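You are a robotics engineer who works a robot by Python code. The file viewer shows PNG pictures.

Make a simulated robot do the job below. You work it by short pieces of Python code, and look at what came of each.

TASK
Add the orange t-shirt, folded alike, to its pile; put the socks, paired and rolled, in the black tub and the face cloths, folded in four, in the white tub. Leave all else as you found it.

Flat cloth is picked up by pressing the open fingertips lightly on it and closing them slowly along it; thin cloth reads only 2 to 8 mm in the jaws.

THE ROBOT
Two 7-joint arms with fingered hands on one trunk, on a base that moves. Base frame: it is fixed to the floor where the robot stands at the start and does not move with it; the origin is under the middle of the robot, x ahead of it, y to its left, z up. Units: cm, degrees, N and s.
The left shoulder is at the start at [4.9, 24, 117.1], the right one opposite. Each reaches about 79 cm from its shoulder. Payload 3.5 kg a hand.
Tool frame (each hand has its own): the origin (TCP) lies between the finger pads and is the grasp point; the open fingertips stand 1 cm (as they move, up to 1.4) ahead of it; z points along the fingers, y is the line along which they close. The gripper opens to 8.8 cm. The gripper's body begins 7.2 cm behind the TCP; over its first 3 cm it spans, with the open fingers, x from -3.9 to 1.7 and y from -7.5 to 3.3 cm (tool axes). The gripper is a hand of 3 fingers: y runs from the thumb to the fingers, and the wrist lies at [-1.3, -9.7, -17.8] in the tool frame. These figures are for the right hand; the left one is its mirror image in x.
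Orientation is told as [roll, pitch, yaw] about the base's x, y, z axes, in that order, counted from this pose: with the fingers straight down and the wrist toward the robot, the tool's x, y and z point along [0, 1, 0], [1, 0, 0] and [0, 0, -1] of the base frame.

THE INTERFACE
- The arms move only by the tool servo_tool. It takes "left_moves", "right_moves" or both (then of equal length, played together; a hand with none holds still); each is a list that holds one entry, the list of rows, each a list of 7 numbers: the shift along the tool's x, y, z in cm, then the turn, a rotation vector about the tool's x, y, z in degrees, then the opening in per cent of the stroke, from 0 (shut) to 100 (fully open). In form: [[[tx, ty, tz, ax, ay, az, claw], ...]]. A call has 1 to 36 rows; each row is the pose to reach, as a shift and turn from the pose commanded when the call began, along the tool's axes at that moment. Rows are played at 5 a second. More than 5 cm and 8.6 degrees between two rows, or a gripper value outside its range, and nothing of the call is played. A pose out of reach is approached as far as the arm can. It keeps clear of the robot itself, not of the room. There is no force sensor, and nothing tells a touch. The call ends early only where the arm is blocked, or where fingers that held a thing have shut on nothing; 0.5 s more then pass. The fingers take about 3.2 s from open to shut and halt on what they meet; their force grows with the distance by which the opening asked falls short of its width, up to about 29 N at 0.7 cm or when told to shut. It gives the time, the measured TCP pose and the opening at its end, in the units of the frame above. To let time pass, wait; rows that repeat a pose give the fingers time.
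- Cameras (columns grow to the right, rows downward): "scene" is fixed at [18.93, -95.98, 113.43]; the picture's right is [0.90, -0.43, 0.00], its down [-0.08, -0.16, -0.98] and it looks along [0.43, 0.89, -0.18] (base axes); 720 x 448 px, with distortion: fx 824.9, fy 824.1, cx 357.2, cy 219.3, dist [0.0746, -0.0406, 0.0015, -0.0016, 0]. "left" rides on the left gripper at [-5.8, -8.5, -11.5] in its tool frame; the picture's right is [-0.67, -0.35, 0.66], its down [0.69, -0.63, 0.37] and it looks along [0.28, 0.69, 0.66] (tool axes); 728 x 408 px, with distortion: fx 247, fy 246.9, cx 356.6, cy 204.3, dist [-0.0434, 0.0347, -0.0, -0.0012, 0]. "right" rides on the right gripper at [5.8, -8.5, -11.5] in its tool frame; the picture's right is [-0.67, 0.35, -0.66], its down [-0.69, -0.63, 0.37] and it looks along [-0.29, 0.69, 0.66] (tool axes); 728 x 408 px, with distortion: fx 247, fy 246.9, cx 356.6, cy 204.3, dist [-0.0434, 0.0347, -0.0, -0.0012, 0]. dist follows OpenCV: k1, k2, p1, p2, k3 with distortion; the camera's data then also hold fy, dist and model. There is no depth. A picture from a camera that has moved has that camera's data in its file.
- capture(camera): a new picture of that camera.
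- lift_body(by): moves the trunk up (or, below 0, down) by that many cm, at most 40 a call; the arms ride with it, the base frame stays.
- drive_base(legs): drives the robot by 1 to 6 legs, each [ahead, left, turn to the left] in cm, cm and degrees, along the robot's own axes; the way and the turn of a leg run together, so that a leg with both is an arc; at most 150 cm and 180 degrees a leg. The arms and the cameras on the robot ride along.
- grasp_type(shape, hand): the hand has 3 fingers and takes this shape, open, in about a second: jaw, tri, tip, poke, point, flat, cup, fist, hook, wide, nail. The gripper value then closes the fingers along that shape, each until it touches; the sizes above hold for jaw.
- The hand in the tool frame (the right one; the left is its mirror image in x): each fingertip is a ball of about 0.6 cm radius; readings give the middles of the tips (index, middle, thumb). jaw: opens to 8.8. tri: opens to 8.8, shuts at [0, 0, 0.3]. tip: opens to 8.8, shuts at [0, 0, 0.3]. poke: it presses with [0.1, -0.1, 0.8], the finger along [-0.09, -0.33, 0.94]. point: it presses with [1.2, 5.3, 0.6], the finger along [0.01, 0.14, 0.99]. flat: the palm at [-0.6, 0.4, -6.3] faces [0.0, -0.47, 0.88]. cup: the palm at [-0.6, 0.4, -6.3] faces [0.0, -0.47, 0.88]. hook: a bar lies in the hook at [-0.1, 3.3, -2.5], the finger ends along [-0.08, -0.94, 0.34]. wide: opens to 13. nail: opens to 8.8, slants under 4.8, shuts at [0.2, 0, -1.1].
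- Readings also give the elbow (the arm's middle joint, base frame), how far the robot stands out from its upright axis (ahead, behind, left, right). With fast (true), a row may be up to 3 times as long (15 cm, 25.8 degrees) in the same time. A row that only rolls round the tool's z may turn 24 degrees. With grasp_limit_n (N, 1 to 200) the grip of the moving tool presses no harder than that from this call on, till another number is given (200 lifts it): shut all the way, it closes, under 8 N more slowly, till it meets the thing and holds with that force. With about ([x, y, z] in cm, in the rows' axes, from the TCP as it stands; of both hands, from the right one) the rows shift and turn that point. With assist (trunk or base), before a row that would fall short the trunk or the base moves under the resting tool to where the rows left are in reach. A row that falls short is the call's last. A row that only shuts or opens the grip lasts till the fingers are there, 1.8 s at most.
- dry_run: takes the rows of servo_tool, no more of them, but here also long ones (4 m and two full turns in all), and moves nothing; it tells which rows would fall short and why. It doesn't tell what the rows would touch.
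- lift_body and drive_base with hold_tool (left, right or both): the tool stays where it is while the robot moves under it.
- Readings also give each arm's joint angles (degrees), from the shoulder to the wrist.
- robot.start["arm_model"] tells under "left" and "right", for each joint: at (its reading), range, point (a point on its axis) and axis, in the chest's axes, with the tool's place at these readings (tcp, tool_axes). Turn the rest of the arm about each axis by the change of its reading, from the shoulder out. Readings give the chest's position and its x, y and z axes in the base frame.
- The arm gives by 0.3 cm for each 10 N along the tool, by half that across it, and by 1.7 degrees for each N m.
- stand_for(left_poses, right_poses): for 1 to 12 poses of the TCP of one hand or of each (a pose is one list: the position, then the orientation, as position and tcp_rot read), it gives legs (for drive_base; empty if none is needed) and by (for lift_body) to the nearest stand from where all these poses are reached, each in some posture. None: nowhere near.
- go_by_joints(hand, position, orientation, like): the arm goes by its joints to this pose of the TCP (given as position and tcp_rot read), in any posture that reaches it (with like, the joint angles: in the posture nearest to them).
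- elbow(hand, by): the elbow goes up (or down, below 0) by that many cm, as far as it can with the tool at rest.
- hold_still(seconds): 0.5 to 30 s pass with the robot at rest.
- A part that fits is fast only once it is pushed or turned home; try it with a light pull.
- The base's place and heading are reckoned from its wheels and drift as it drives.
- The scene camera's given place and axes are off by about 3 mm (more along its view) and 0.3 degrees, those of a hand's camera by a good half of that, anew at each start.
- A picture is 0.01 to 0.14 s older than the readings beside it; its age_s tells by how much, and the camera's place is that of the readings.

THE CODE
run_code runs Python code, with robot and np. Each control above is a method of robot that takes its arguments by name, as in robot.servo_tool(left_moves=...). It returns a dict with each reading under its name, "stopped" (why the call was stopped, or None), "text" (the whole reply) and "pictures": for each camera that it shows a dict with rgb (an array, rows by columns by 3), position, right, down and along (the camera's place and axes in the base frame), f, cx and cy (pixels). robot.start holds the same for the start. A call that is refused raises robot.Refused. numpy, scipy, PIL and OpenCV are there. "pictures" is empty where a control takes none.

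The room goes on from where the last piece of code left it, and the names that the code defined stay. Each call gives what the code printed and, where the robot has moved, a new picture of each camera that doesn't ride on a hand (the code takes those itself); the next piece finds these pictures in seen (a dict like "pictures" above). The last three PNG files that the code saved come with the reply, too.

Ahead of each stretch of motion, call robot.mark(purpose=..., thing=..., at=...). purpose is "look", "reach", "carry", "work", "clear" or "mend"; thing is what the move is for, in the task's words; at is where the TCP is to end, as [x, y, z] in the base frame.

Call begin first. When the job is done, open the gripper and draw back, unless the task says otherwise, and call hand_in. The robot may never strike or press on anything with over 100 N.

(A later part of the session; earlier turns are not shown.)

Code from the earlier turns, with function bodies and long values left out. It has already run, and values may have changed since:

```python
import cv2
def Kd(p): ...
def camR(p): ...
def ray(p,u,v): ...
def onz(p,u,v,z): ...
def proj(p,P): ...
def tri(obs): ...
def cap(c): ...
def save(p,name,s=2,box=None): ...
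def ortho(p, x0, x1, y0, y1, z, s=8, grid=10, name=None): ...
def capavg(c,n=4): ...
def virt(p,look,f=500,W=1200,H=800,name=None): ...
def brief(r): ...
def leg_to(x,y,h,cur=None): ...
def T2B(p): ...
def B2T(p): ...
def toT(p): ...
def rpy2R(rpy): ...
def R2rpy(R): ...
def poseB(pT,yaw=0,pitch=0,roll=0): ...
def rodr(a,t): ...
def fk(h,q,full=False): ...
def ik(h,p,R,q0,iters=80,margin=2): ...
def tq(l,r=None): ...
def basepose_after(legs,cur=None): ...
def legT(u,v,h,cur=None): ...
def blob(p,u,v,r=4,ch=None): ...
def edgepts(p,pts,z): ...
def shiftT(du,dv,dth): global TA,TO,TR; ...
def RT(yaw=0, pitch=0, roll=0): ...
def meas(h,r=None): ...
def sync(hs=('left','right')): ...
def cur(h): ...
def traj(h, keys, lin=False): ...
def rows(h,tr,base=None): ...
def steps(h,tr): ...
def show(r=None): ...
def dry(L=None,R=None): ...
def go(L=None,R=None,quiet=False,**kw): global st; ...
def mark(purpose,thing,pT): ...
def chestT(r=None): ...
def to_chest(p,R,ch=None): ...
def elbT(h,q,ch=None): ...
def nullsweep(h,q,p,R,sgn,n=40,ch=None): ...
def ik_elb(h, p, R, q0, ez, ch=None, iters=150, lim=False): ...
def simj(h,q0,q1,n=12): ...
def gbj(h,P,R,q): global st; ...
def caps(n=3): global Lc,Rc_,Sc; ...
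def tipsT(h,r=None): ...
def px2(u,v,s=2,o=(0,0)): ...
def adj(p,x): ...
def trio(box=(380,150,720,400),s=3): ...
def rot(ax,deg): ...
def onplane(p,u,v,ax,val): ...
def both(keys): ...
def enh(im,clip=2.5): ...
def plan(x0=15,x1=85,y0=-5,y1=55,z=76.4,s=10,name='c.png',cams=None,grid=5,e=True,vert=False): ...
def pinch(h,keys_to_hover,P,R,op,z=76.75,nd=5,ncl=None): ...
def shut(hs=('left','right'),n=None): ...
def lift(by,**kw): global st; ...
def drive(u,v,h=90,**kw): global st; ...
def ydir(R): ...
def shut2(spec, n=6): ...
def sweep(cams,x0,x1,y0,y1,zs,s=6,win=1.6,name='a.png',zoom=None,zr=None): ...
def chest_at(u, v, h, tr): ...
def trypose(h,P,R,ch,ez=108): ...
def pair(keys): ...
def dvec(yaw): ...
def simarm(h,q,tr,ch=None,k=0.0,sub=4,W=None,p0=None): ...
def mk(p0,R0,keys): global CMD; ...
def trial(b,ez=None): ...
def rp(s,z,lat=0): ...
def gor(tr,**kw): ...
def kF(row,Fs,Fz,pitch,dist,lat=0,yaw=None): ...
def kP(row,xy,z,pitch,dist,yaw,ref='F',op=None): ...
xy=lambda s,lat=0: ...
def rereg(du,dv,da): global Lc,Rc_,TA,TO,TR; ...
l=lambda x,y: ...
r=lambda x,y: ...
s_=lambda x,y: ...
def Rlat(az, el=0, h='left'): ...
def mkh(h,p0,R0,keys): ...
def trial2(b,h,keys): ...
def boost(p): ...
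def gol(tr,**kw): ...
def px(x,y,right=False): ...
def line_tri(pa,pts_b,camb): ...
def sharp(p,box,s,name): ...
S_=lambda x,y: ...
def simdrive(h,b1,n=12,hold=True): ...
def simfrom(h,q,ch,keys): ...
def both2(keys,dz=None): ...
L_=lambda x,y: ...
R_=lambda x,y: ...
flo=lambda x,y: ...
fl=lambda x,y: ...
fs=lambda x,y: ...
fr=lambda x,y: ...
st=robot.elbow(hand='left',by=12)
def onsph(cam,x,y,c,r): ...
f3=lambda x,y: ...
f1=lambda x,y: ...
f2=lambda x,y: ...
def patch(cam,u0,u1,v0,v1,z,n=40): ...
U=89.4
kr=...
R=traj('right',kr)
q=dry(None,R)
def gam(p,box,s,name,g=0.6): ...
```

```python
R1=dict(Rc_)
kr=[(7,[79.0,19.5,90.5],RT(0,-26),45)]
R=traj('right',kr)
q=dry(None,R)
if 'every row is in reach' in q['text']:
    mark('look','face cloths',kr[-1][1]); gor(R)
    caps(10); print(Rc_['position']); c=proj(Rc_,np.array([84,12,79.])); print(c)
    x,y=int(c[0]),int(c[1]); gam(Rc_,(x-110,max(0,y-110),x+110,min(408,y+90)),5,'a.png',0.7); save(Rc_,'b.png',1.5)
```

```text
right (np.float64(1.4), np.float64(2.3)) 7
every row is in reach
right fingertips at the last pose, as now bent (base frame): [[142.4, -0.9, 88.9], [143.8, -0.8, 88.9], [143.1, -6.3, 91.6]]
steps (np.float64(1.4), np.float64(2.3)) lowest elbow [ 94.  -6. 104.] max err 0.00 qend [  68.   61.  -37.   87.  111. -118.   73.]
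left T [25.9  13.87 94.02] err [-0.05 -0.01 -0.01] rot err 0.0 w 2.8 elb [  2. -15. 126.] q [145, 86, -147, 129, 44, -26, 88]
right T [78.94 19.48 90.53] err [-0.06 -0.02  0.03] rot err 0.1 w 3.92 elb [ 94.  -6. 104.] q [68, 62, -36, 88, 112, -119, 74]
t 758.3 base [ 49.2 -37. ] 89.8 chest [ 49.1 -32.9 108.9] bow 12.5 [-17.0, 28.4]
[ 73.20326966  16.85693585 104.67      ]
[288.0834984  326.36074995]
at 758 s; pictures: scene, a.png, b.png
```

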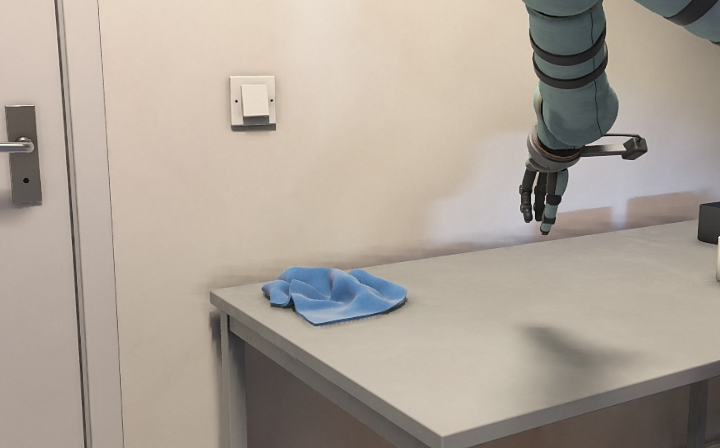

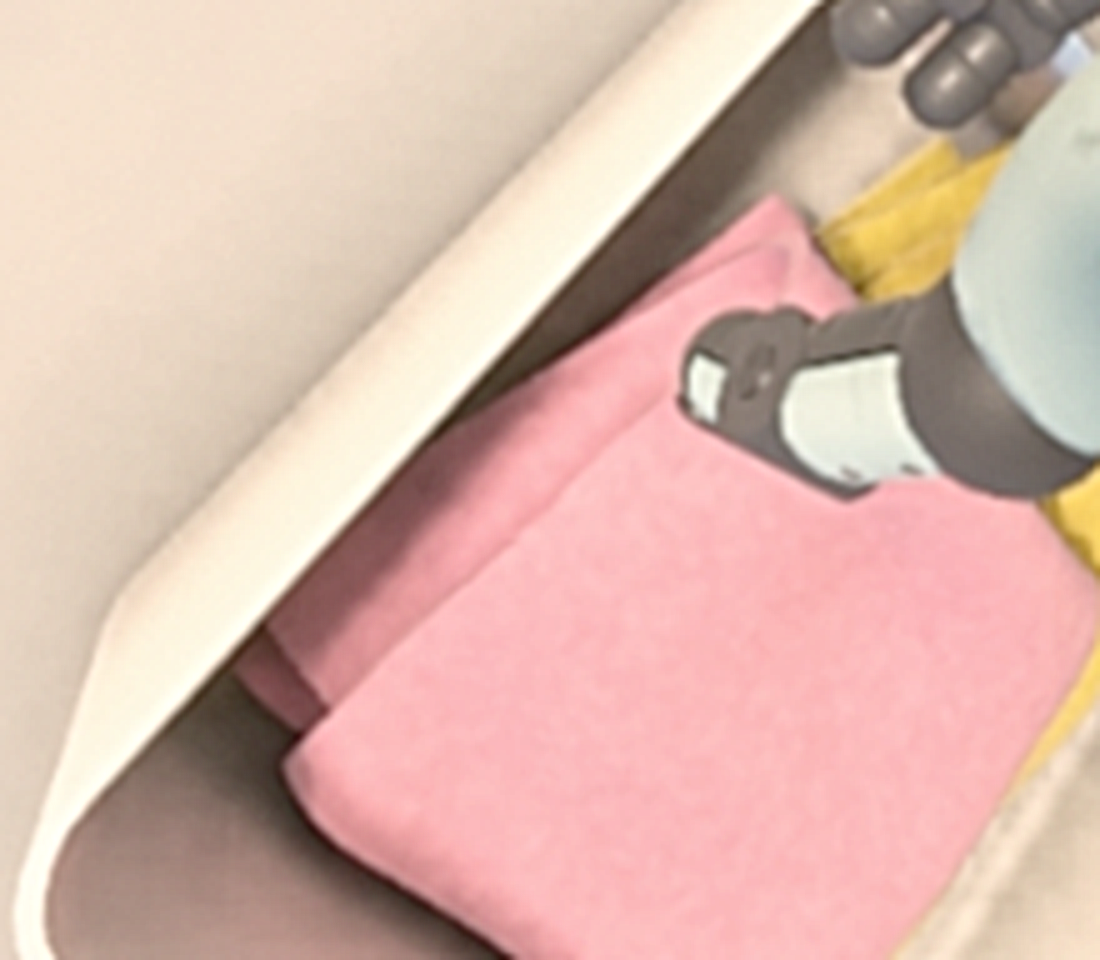

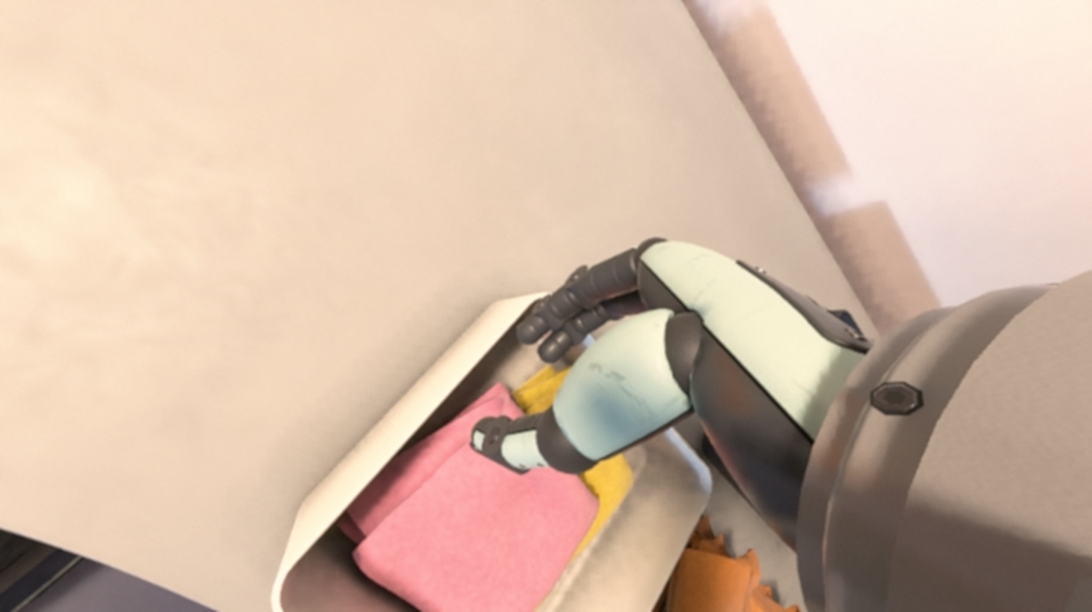

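```python
def hmap(c1,c2,u0,u1,v0,v1,z0,z1,res=0.1,win=2.2,dz=0.1):
    U_,V_=np.meshgrid(np.arange(u0,u1,res),np.arange(v0,v1,res)); zs=np.arange(z0,z1,dz)
    G=[]
    for c in (c1,c2):
        g=np.log(c['rgb'].astype(np.float32).mean(-1)+5); g=cv2.GaussianBlur(g,(0,0),0.6)-cv2.GaussianBlur(g,(0,0),2.2); G.append(np.clip(g,-0.015,0.015))
    k=int(win/res); bl=lambda a:cv2.blur(a,(k,k)); S=[]
    for z in zs:
        P=np.stack([U_,V_,np.full_like(U_,z)],-1); A=[]
        for c,g in zip((c1,c2),G):
            q=proj(c,P).astype(np.float32); A.append(cv2.remap(g,q[...,0],q[...,1],cv2.INTER_CUBIC))
        a,b=A; S.append(bl(a*b)/np.sqrt(bl(a*a)*bl(b*b)+1e-14))
    S=np.array(S); return U_,V_,zs[S.argmax(0)],S.max(0)
U_,V_,H,Q=hmap(R1,Rc_,79,97,5,22,77,83.5)
print('    ',' '.join('%5d'%u for u in range(80,96)))
for v in range(20,5,-1):
    i=int((v-5)/0.1); print('%4d'%v,' '.join(('%5.1f'%H[i,int((u-79)/0.1)] if Q[i,int((u-79)/0.1)]>0.45 else '    .') for u in range(80,96)))
```

```text
80    81    82    83    84    85    86    87    88    89    90    91    92    93    94    95
  20     .     .     .     .     .     .     .     .     .     .     .     .     .  83.4  80.9  80.7
  19     .     .  78.7  78.7     .     .     .     .     .     .     .     .  81.2  80.4     .     .
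  18     .     .  78.6  78.6     .     .     .     .     .     .     .  82.0  81.3  80.7     .     .
  17     .     .  78.8  78.6     .     .     .     .     .  83.4  83.0  82.1  81.7     .     .     .
  16     .     .  78.8  78.7     .     .     .     .     .     .  80.9  81.2     .     .     .     .
  15     .  83.4  78.7  80.3  80.4     .  81.1  81.1  81.0  80.9  80.8  81.0  81.1     .     .     .
  14     .  78.6  78.7  80.2  80.4  80.9  81.0  80.9  80.9  80.7  80.7  80.7  80.9  81.0  80.6  80.1
  13     .  78.7  78.6  80.1  80.4  80.8  80.9  80.9  80.8  80.7  80.7  80.8  80.9  81.0  80.6  80.0
  12     .     .  78.5  80.0  80.4  80.6  80.8  80.8  80.8  80.8  80.8  80.8  80.8  80.9     .  80.2
  11  82.6     .  78.2  79.8  80.1  80.5  80.5  80.5  80.6  80.7  80.7  80.8  80.8  80.9     .  80.2
  10  82.6     .  78.7  79.2  79.4     .  80.4  80.3     .  80.5  80.6  80.6  80.6  80.7     .     .
   9  82.7  78.2  78.7  78.9  79.0  79.1     .  79.6     .     .  80.1  80.1  80.4  80.6     .     .
   8     .  78.2  78.4  78.6  78.9  79.0  79.0  79.3  79.4  79.5  79.8  79.9  80.2     .     .     .
   7     .     .  78.0  78.6  78.8  78.8  78.7  78.7  78.7  78.8     .     .     .     .     .     .
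   6     .     .  77.6  77.8  78.7  78.8  78.7  78.6  78.4     .     .     .     .     .     .     .
at 758 s; pictures: none, as the robot has not moved
```

```python
mark('reach','face cloths',[32,38,88])
drive(24,-24.5,90); show()
kl=[(12,[3.5,33.0,87.0],RT(-30,-4),42)]
kr=[(12,[31,39.5,87.0],RT(35,-4),42)]
L=traj('left',kl); R=traj('right',kr)
for h,tr in (('left',L),('right',R)):
    o=simarm(h,st[h+'_joint angles'],tr); print(h,[x[1].round(0).tolist() for x in o[::3]],round(max(x[2] for x in o),2),o[-1][0].round(0))
q=dry(L,R)
caps(3); trio(box=(230,200,480,380),s=4); plan(-5,40,28,70,z=76.5,s=14,name='c.png')
```

```text
left T [ 0.15 26.08 93.99] err [0. 0. 0.] rot err 0.0 w 2.8 elb [-23.  -3. 126.] q [145, 86, -147, 129, 44, -25, 88]
right T [53.2  31.79 90.55] err [0. 0. 0.] rot err 0.0 w 3.95 elb [ 68.   6. 104.] q [68, 62, -36, 88, 112, -119, 74]
t 760.7 base [ 23.7 -24.7] 90.2 chest [ 23.4 -20.7 108.9] bow 12.5 [-17.0, 28.5]
left [[-22.0, -1.0, 126.0], [-19.0, 2.0, 127.0], [-16.0, 5.0, 128.0], [-10.0, 7.0, 129.0]] 12.58 [ 141.   46. -147.  104.   56.    6.   82.]
right [[67.0, 7.0, 103.0], [64.0, 9.0, 101.0], [61.0, 10.0, 99.0], [57.0, 11.0, 98.0]] 0.0 [ 71.  31. -35.  77.  79. -91.  37.]
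left (np.float64(0.9), np.float64(1.4)) 12
right (np.float64(2.0), np.float64(3.4)) 12
every row is in reach
left fingertips at the last pose, as now bent (base frame): [[68.5, 9.0, 86.6], [67.3, 9.7, 86.6], [66.2, 5.7, 87.0]]
right fingertips at the last pose, as now bent (base frame): [[92.6, 16.6, 86.5], [93.6, 17.5, 86.5], [96.0, 12.9, 86.9]]
at 761 s; pictures: scene, a.png, b.png, c.png
```

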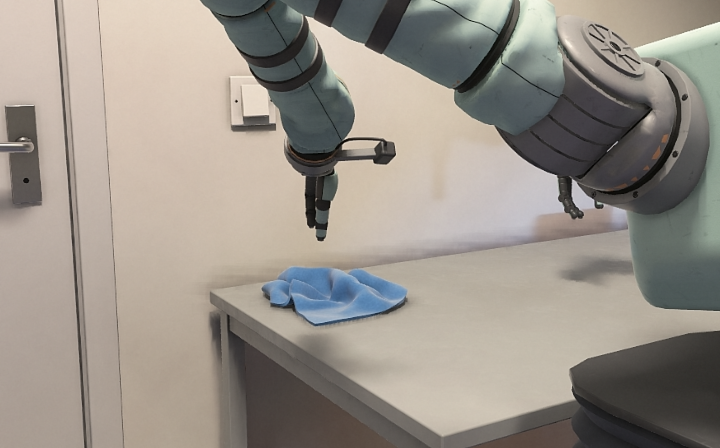

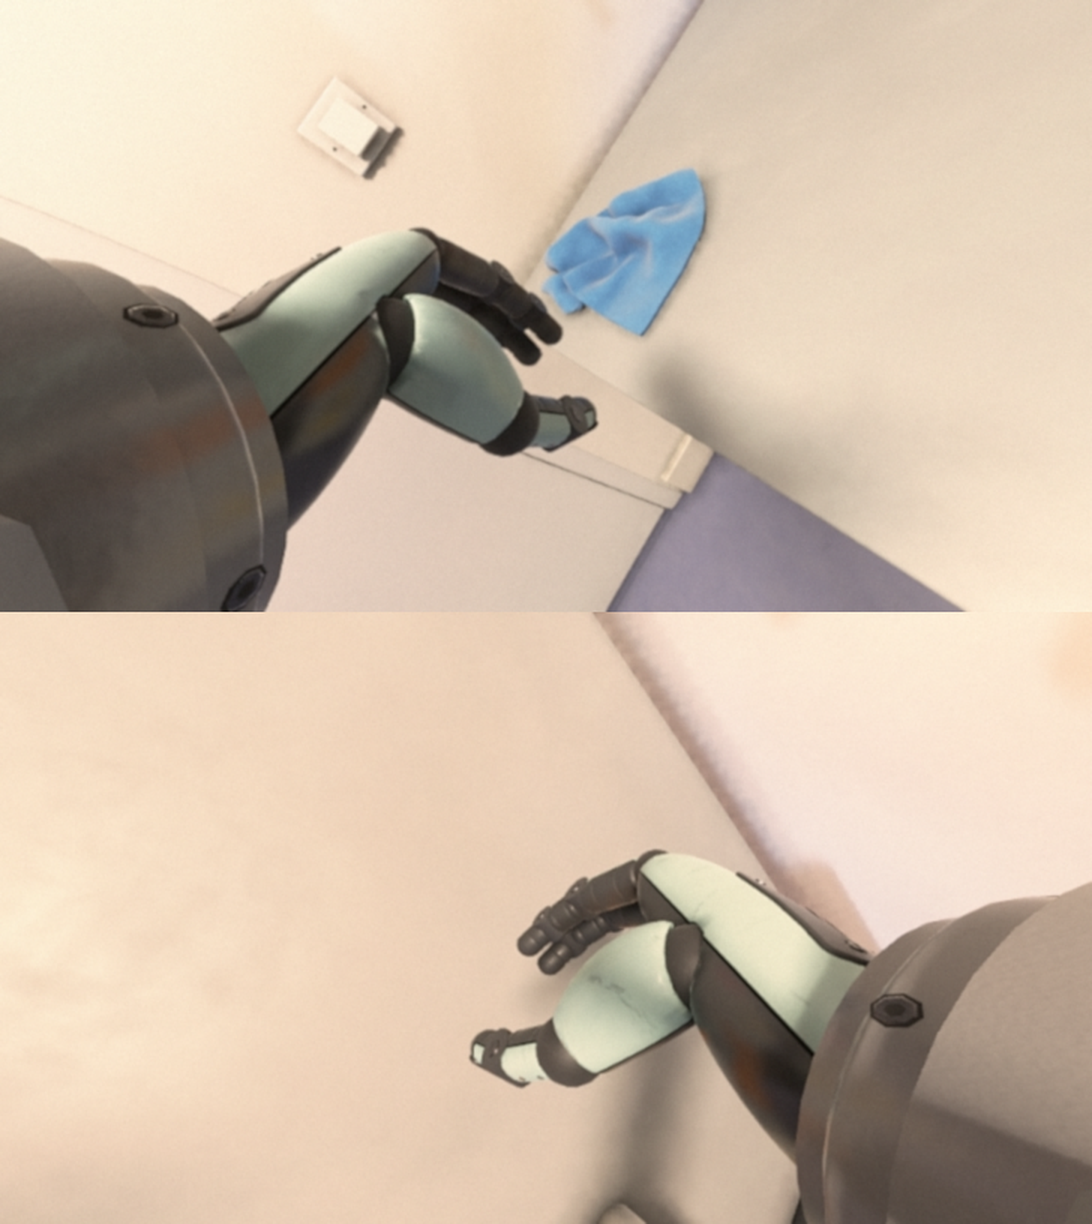

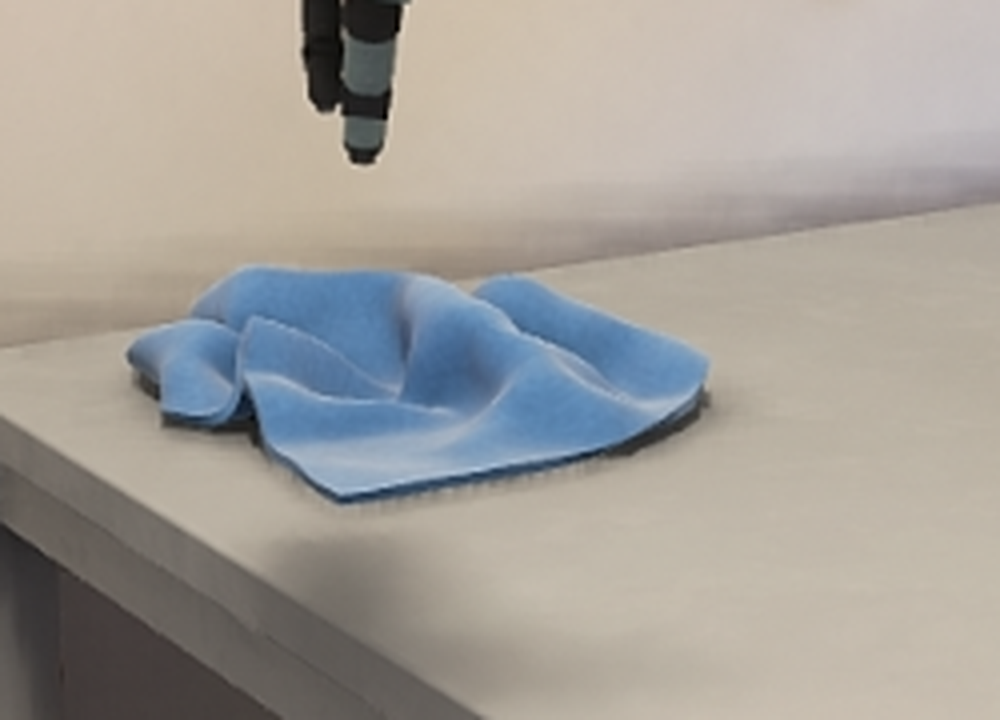

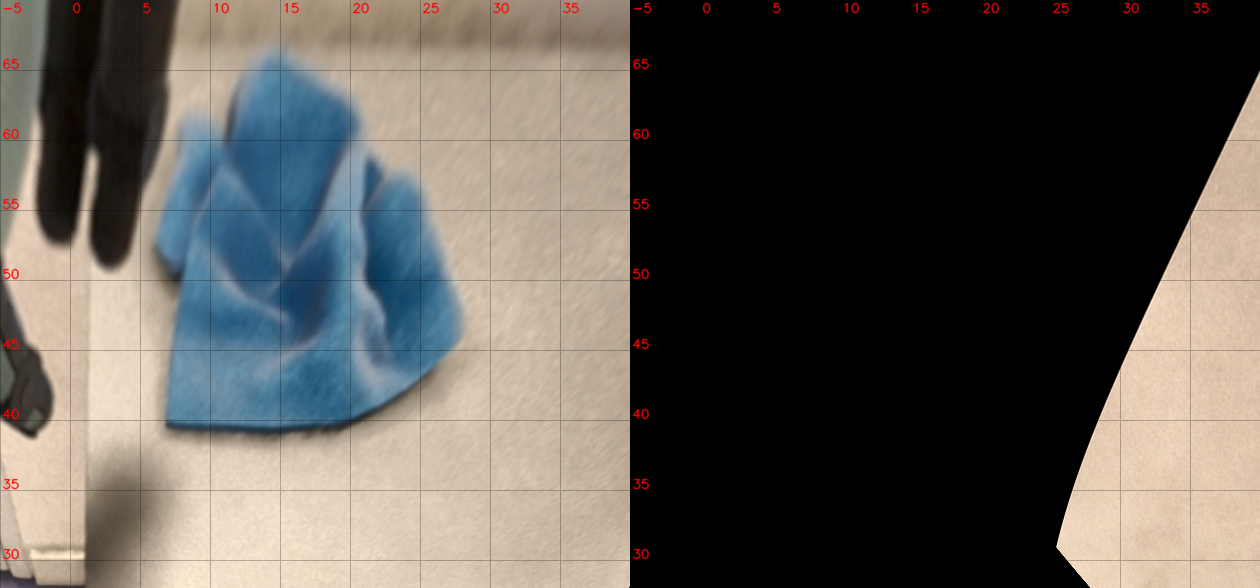

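```python
L1=dict(Lc)
kl=[(12,[3.8,34.0,85.0],RT(-35,0),42)]
kr=[(12,[32.5,40.0,84.0],RT(48,6),42)]
L=traj('left',kl); R=traj('right',kr)
q=dry(L,R)
if 'every row is in reach' in q['text']:
    mark('reach','face cloths',kr[-1][1]); go(L,R)
    caps(4); trio(box=(230,200,480,380),s=4); plan(-5,40,28,70,z=76.5,s=14,name='c.png')
```

```text
left (np.float64(1.0), np.float64(1.3)) 12
right (np.float64(1.9), np.float64(4.7)) 12
every row is in reach
left fingertips at the last pose, as now bent (base frame): [[68.9, 9.9, 84.8], [67.8, 10.7, 84.8], [66.3, 6.8, 84.9]]
right fingertips at the last pose, as now bent (base frame): [[93.7, 16.7, 84.0], [94.5, 17.9, 84.0], [97.9, 13.9, 83.4]]
left T [ 3.84 33.95 85.14] err [ 0.04 -0.05  0.14] rot err 0.2 w 3.64 elb [-14.   9. 123.] q [126, 59, -140, 100, 103, -8, 24]
right T [32.53 39.97 83.99] err [ 0.03 -0.03 -0.01] rot err 0.3 w 3.72 elb [57.  9. 94.] q [62, 32, -29, 79, 80, -78, 11]
t 764.4 base [ 23.7 -24.8] 90.2 chest [ 23.5 -20.6 108.9] bow 12.5 [-17.0, 28.5]
at 764 s; pictures: scene, a.png, b.png, c.png
```

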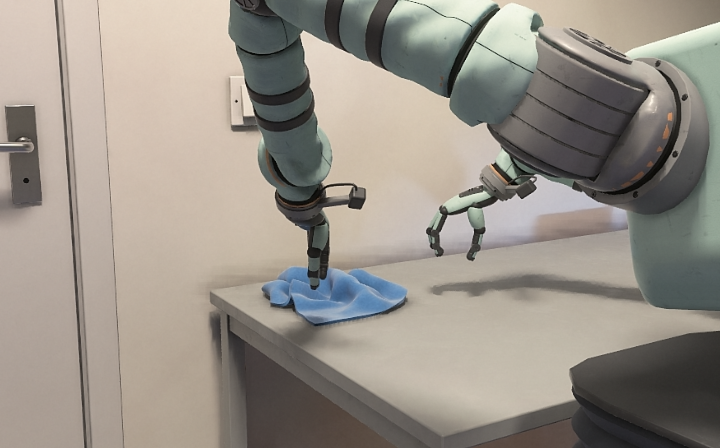

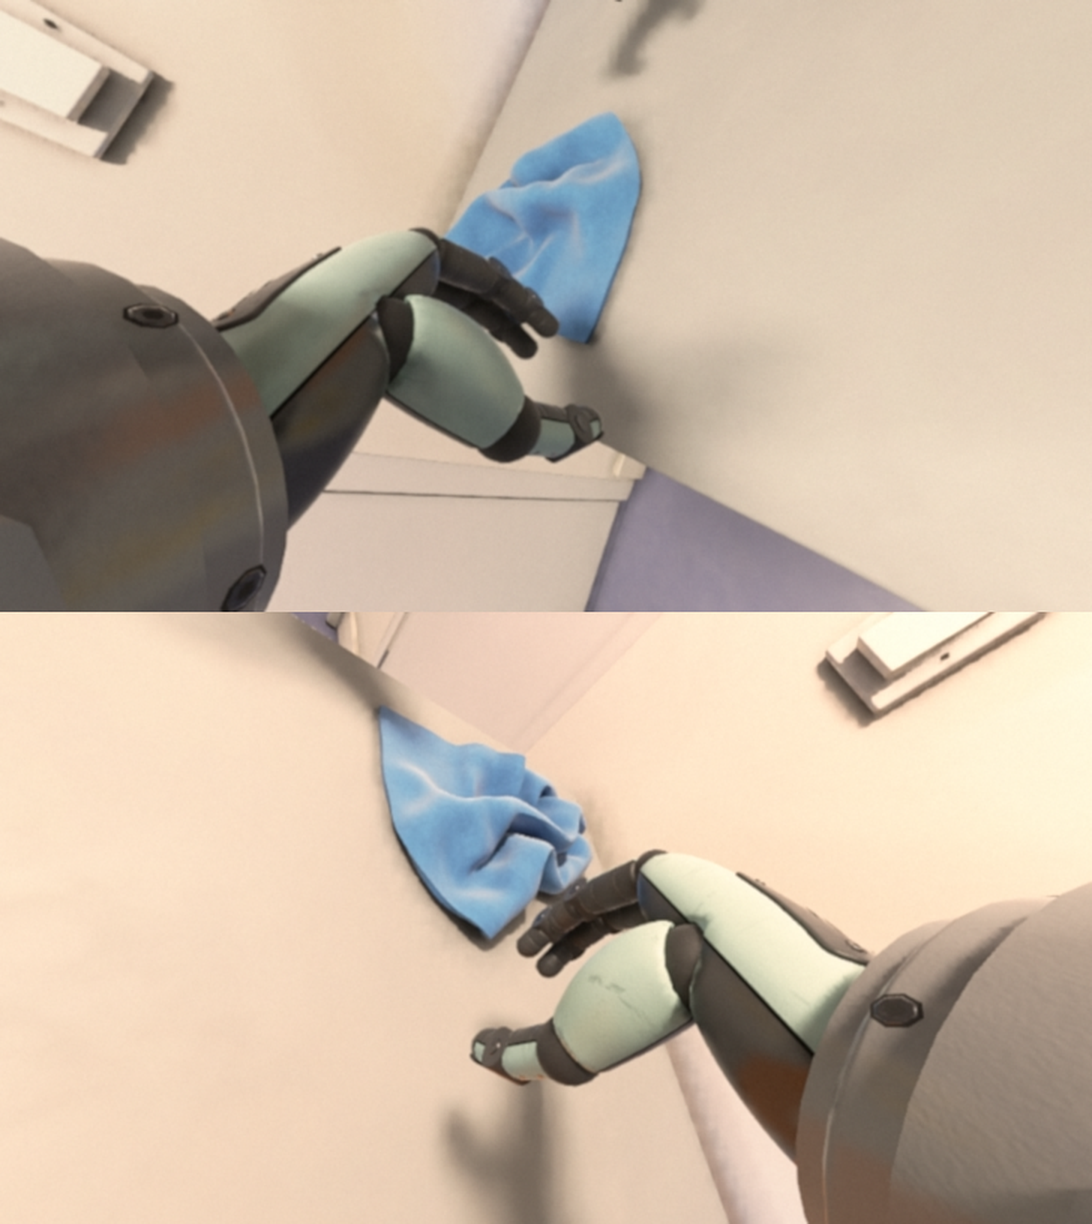

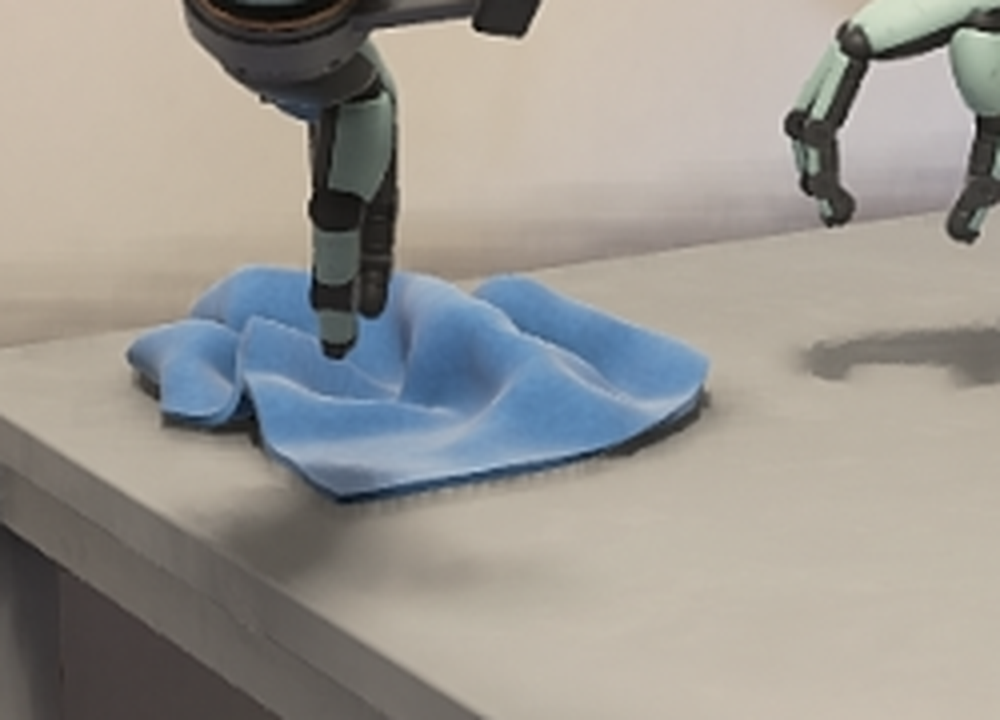

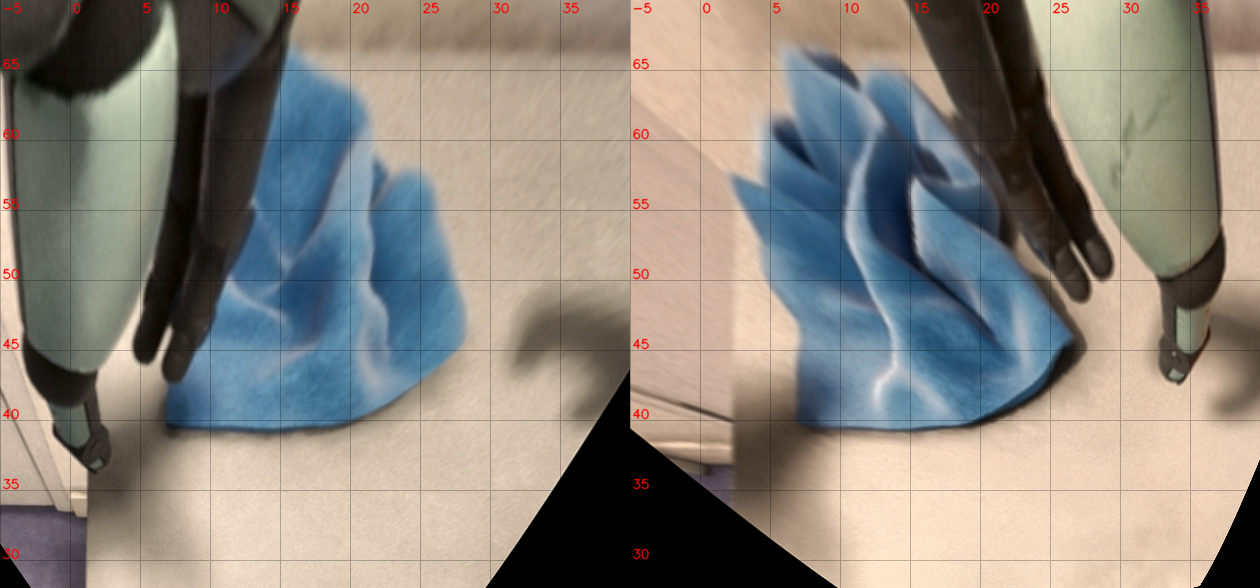

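```python
caps(8)
sharp(Rc_,(240,50,410,240),6,'a.png'); sharp(Lc,(290,60,440,240),6,'b.png'); sharp(Sc,(340,255,420,325),12,'c.png')
```

```text
at 764 s; pictures: a.png, b.png, c.png
```

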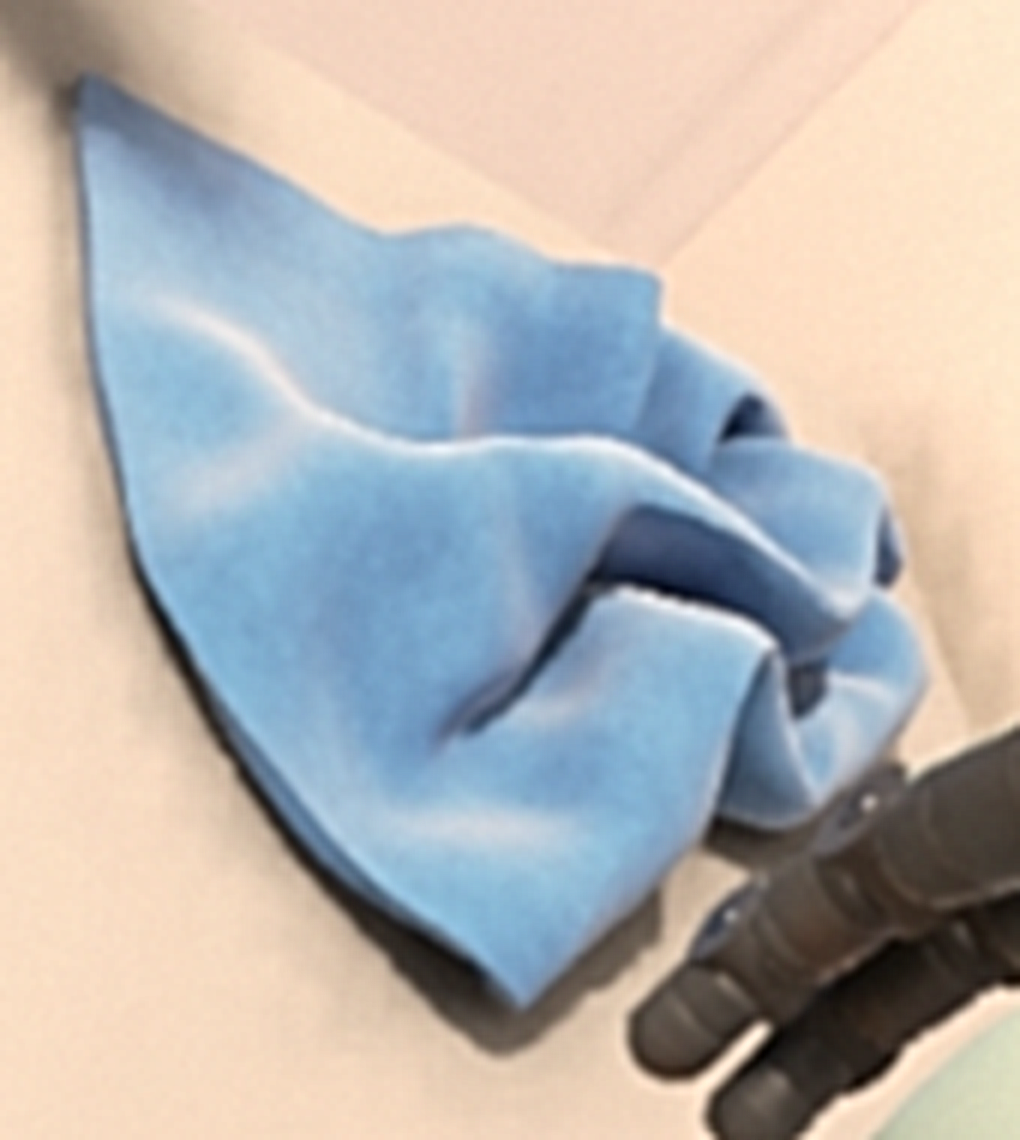

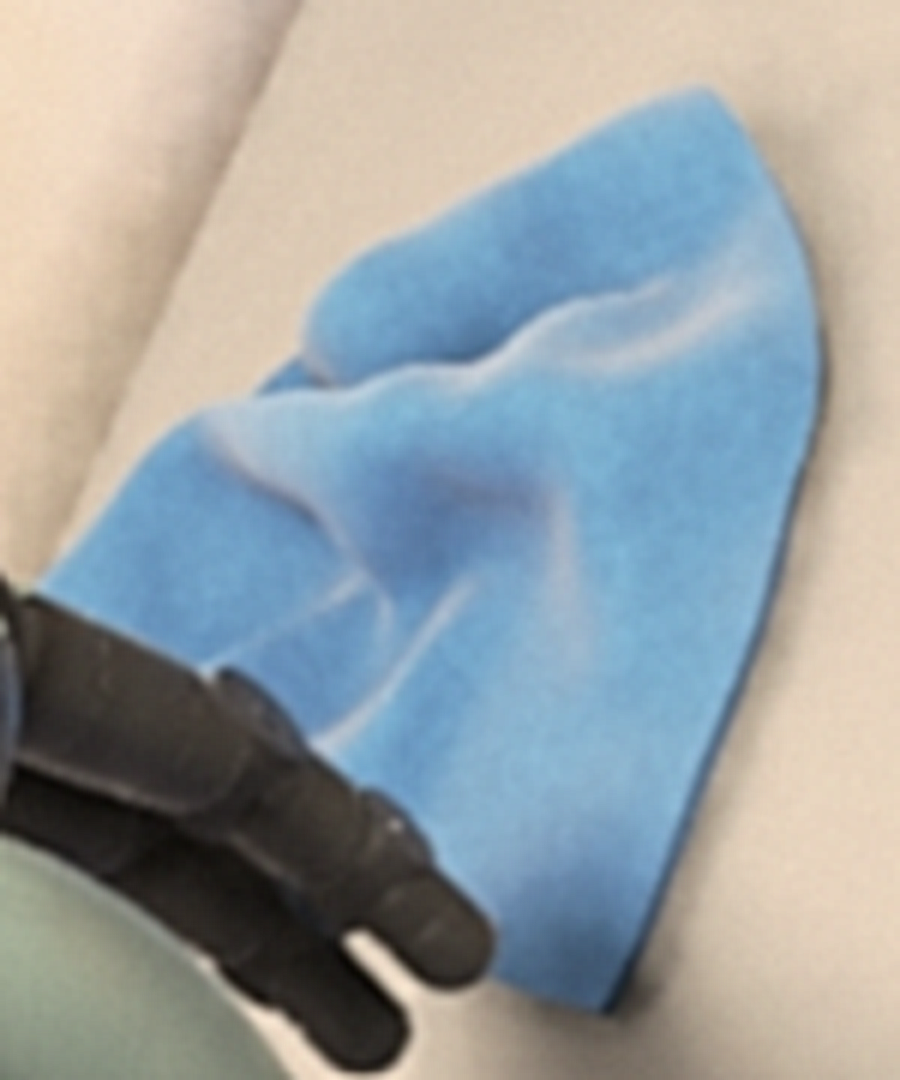

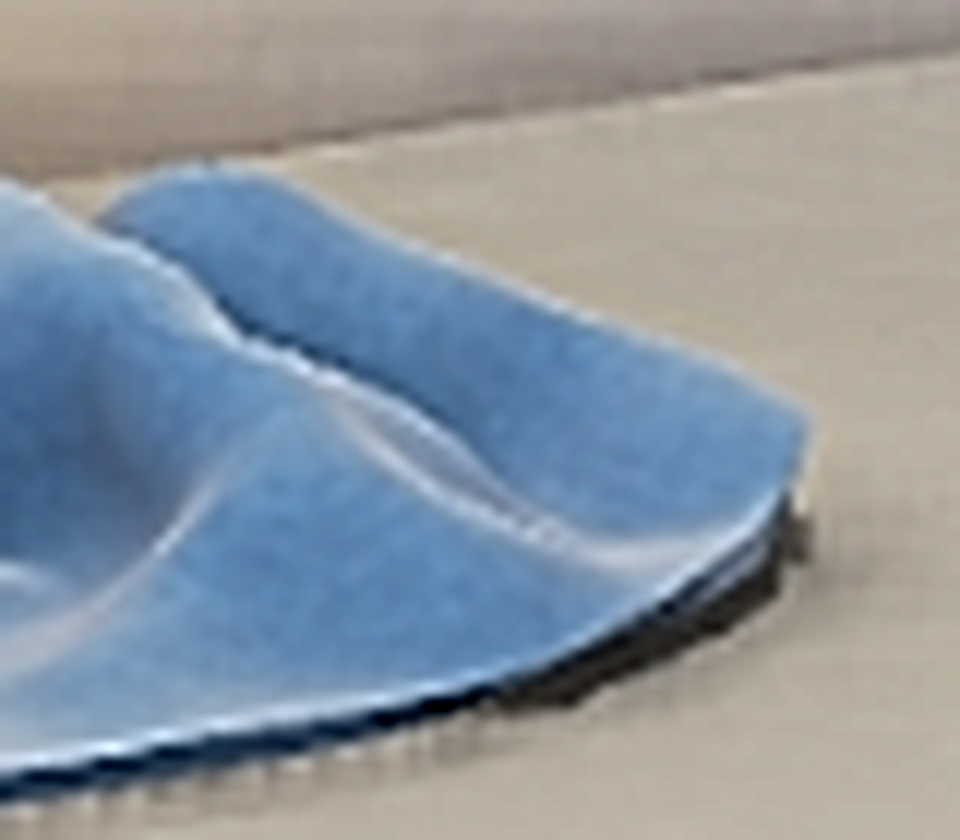

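```python
fr=lambda x,y:(Rc_,240+x/6-0.42,50+y/6-0.42)
fl=lambda x,y:(Lc,290+x/6-0.42,60+y/6-0.42)
fs=lambda x,y:(Sc,340+x/12-0.46,255+y/12-0.46)
print('Lcorner',tri([fr(85,78),fl(608,1010)]),tri([fr(85,78),fl(608,1010),(Sc,230+342/4,200+497/4)]))
print('Rcorner',tri([fr(525,1005),fl(705,92)]),tri([fr(525,1005),fs(808,430)]),tri([fl(705,92),fs(808,430)]))
El=[(608,1010),(680,830),(750,640),(800,470),(820,360),(805,260),(760,160),(705,92)]
prev=None;s=0
for q in [(82,85),(88,250),(105,400),(140,560),(210,700),(290,810),(380,890),(460,945),(525,1005)]:
    P,e=line_tri(fr(*q),El,fl)
    if prev is not None: s+=np.linalg.norm(P-prev)
    prev=P; print(q,P,e,round(s,1))
Er=[(525,1005),(600,925),(700,830),(735,730),(770,650)]
for q in [(640,105),(540,165),(400,240),(330,290)]: print('right edge',line_tri(fl(*q),Er,fr))
```

```text
Lcorner (array([ 6.99018264, 39.79466282, 76.3680615 ]), array([0.04, 0.04])) (array([ 6.74573788, 39.98247799, 76.00280711]), array([0.2 , 0.3 , 0.28]))
Rcorner (array([27.13114977, 44.93385047, 77.36850581]), array([0.23, 0.23])) (array([26.83422276, 45.63685681, 76.84953665]), array([0.08, 0.08])) (array([26.54675614, 44.60331763, 77.27853185]), array([0.36, 0.36]))
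(82, 85) [ 7.  39.8 76.2] 0.0 0
(88, 250) [12.  39.4 76.5] 0.0 5.0
(105, 400) [15.8 39.4 76.6] 0.0 8.8
(140, 560) [18.1 40.3 75.5] 0.0 11.5
(210, 700) [14.8 46.1 67.9] 0.0 21.6
(290, 810) [23.5 41.7 76.6] 0.01 34.7
(380, 890) [25.1 42.8 77.2] 0.01 36.7
(460, 945) [26.2 43.9 77.6] 0.01 38.3
(525, 1005) [27.1 44.9 77.4] 0.23 39.7
right edge (array([26.5, 45.8, 78. ]), np.float64(0.0))
right edge (array([25. , 47.7, 78.5]), np.float64(0.01))
right edge (array([22.3, 49.6, 79.9]), np.float64(0.0))
right edge (array([20.6, 50.5, 80.6]), np.float64(0.0))
at 764 s; pictures: none, as the robot has not moved
```

```python
kl=[(5,[6.8,39.4,80.5],RT(-46,2),42),(9,[7.6,40.3,76.9],RT(-47,2),42)]
kr=[(5,[27.3,44.2,81.0],RT(68,5),44),(9,[26.1,44.9,76.95],RT(72,3),44)]
L=traj('left',kl); R=traj('right',kr)
for h,tr in (('left',L),('right',R)):
    o=simarm(h,st[h+'_joint angles'],tr); print(h,[x[1].round(0).tolist() for x in o[::3]],round(max(x[2] for x in o),2),o[-1][0].round(0))
q=dry(L,R)
```

```text
left [[-15.0, 10.0, 120.0], [-15.0, 11.0, 113.0], [-14.0, 12.0, 110.0]] 0.0 [  91.   50. -102.   71.  126.  -26.  -18.]
right [[55.0, 11.0, 95.0], [49.0, 13.0, 97.0], [41.0, 14.0, 103.0]] 19.01 [102.   0. -19.   2. 101. -65. -76.]
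left (np.float64(1.9), np.float64(2.2)) 9
right (np.float64(1.9), np.float64(4.0)) 9
right hand would fall short: row 8, 9 (row 8: the arm is stretched; short by 1.1 cm and 1.0 degrees; the last pose is in reach with the trunk moved by -10.0 cm; with assist the robot looks for a place from which the rows are in reach)
left fingertips at the last pose, as now bent (base frame): [[73.0, 16.3, 76.7], [72.1, 17.3, 76.7], [69.2, 13.2, 76.7]]
right fingertips at the last pose, as now bent (base frame): [[86.9, 20.4, 76.8], [87.3, 21.7, 76.8], [91.9, 19.5, 76.5]]
at 764 s; pictures: scene
```

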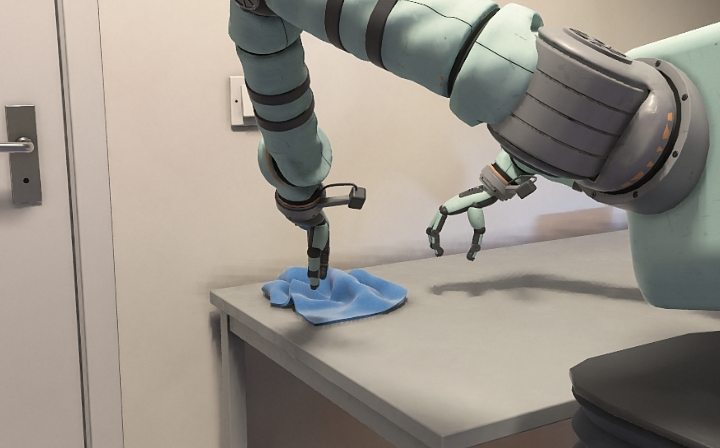

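```python
kr=[(5,[27.0,43.6,81.0],RT(54,8),44),(9,[25.6,44.5,77.1],RT(55,8),44)]
L=traj('left',kl); R=traj('right',kr)
for h,tr in (('left',L),('right',R)):
    o=simarm(h,st[h+'_joint angles'],tr); print(h,[x[1].round(0).tolist() for x in o[::3]],round(max(x[2] for x in o),2),o[-1][0].round(0))
q=dry(L,R)
if 'every row is in reach' in q['text']:
    mark('reach','face cloths',kr[-1][1]); go(L,R)
    caps(4); trio(box=(230,200,480,380),s=4); print(tipsT('left').round(1),tipsT('right').round(1))
```

```text
left [[-15.0, 10.0, 120.0], [-15.0, 11.0, 113.0], [-14.0, 12.0, 110.0]] 0.0 [  91.   50. -102.   71.  126.  -26.  -18.]
right [[55.0, 10.0, 94.0], [51.0, 12.0, 95.0], [48.0, 12.0, 95.0]] 0.0 [ 71.  15. -29.  43.  81. -62. -21.]
left (np.float64(1.9), np.float64(2.2)) 9
right (np.float64(1.8), np.float64(1.3)) 9
every row is in reach
left fingertips at the last pose, as now bent (base frame): [[73.0, 16.3, 76.7], [72.1, 17.3, 76.7], [69.2, 13.2, 76.7]]
right fingertips at the last pose, as now bent (base frame): [[86.6, 20.7, 77.2], [87.4, 21.8, 77.2], [91.0, 18.4, 76.5]]
left T [ 7.61 40.23 77.09] err [ 0.01 -0.07  0.19] rot err 0.3 w 3.67 elb [-14.  12. 108.] q [92, 51, -102, 72, 123, -25, -16]
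right T [25.64 44.51 77.3 ] err [0.04 0.01 0.2 ] rot err 0.3 w 3.81 elb [47. 12. 95.] q [71, 16, -29, 44, 81, -62, -20]
t 766.7 base [ 23.7 -24.8] 90.2 chest [ 23.5 -20.8 108.9] bow 12.5 [-17.0, 28.5]
[[ 9.7 41.5 76.9]
 [ 8.6 42.6 76.9]
 [ 5.8 38.5 76.7]] [[23.3 45.6 77.3]
 [24.1 46.7 77.4]
 [27.6 43.2 76.7]]
at 767 s; pictures: scene, a.png, b.png
```

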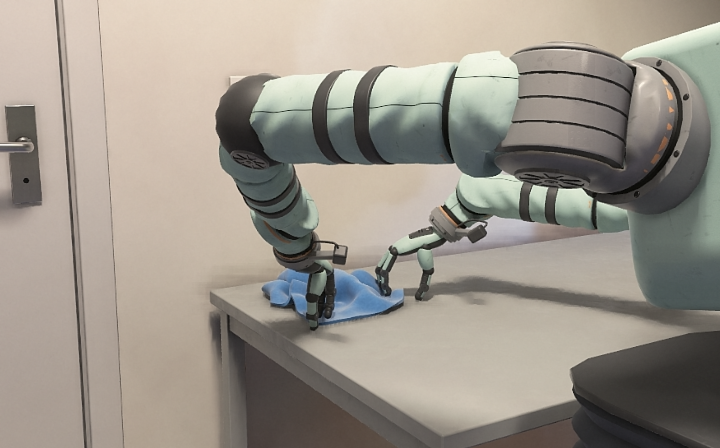

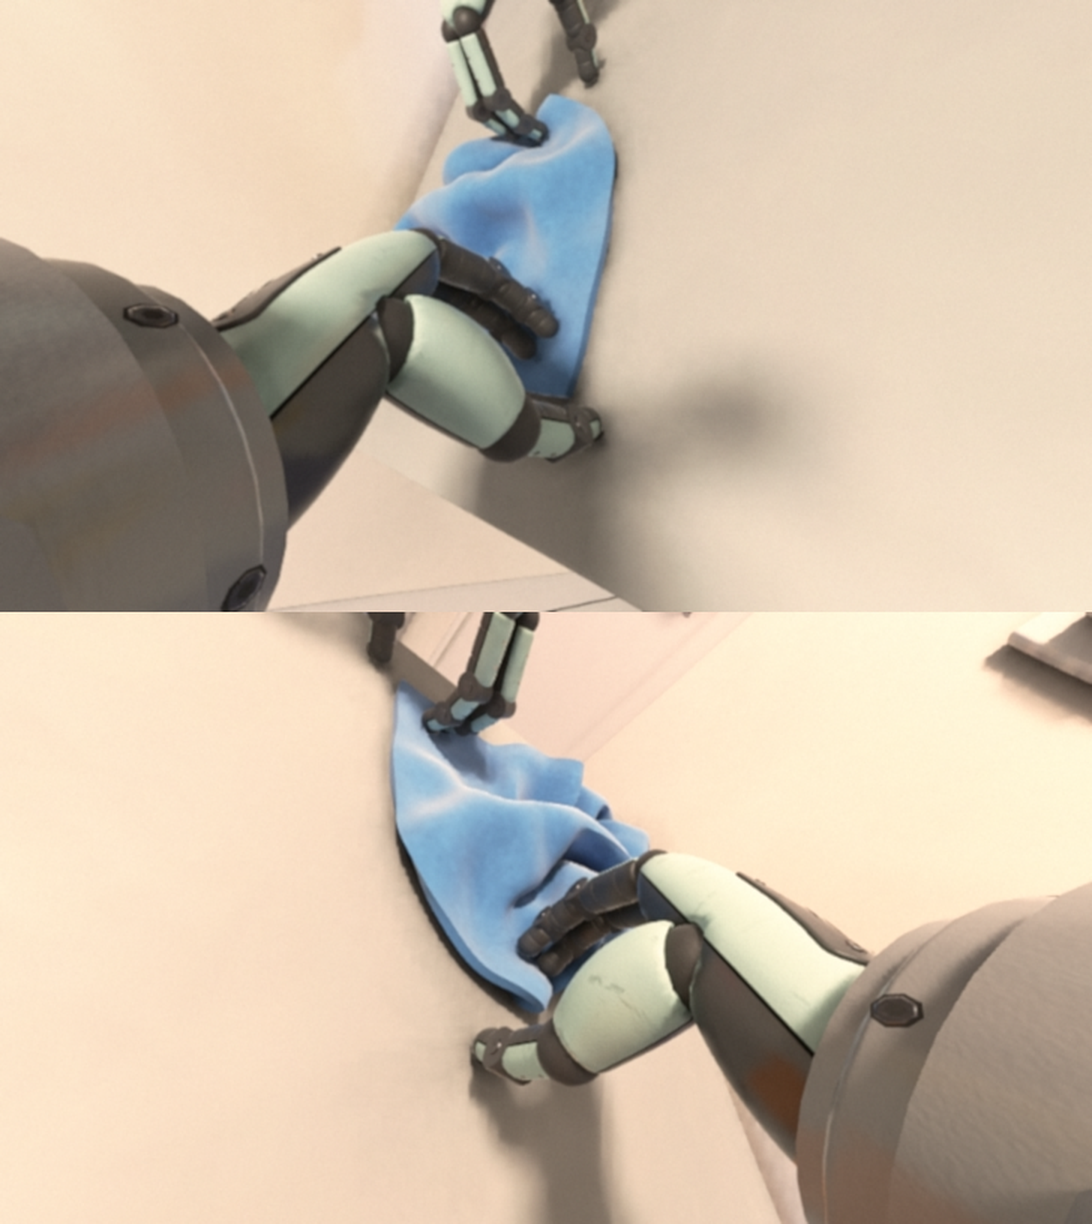

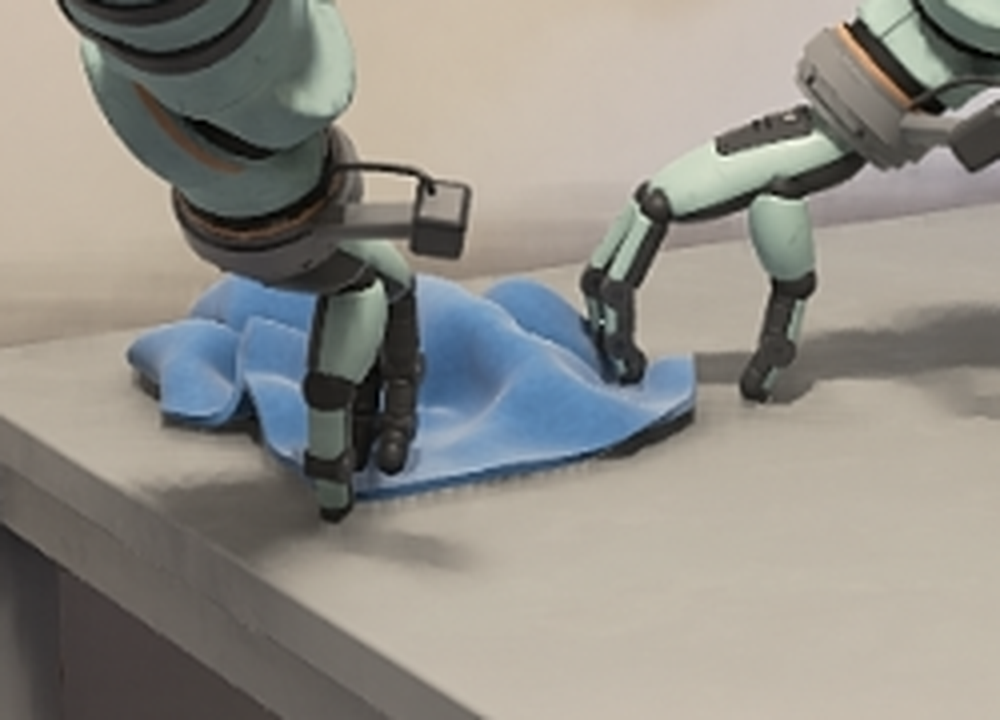

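```python
kl=[(7,[7.6,40.3,76.9],RT(-47,2),0),(9,None,None,0),(13,[7.8,39.0,80.0],RT(-44,6),0)]
kr=[(7,[24.6,45.2,77.0],RT(55,9),0),(9,None,None,0),(13,[25.0,43.0,80.0],RT(50,10),0)]
L=traj('left',kl); R=traj('right',kr)
q=dry(L,R)
if 'every row is in reach' in q['text']:
    mark('reach','face cloths',kr[0][1]); go(L,R,grasp_limit_n=12)
    caps(4); trio(box=(230,200,480,380),s=4)
```

```text
left (np.float64(1.3), np.float64(1.2)) 13
right (np.float64(1.5), np.float64(1.3)) 13
every row is in reach
left fingertips at the last pose, as now bent (base frame): [[73.2, 15.1, 80.0], [72.1, 16.1, 80.0], [69.6, 11.8, 79.6]]
right fingertips at the last pose, as now bent (base frame): [[86.1, 19.4, 80.2], [86.9, 20.5, 80.2], [90.3, 16.8, 79.3]]
left T [ 7.73 38.95 80.04] err [-0.07 -0.05  0.04] rot err 0.3 w 0.0 elb [-15.  11. 113.] q [100, 56, -112, 83, 117, -15, -7]
right T [25.06 42.96 79.99] err [ 0.06 -0.04 -0.01] rot err 0.3 w 0.0 elb [50. 11. 94.] q [66, 20, -31, 62, 74, -64, -1]
t 769.8 base [ 23.7 -24.8] 90.2 chest [ 23.5 -20.6 108.8] bow 12.6 [-17.0, 28.5]
at 770 s; pictures: scene, a.png, b.png
```

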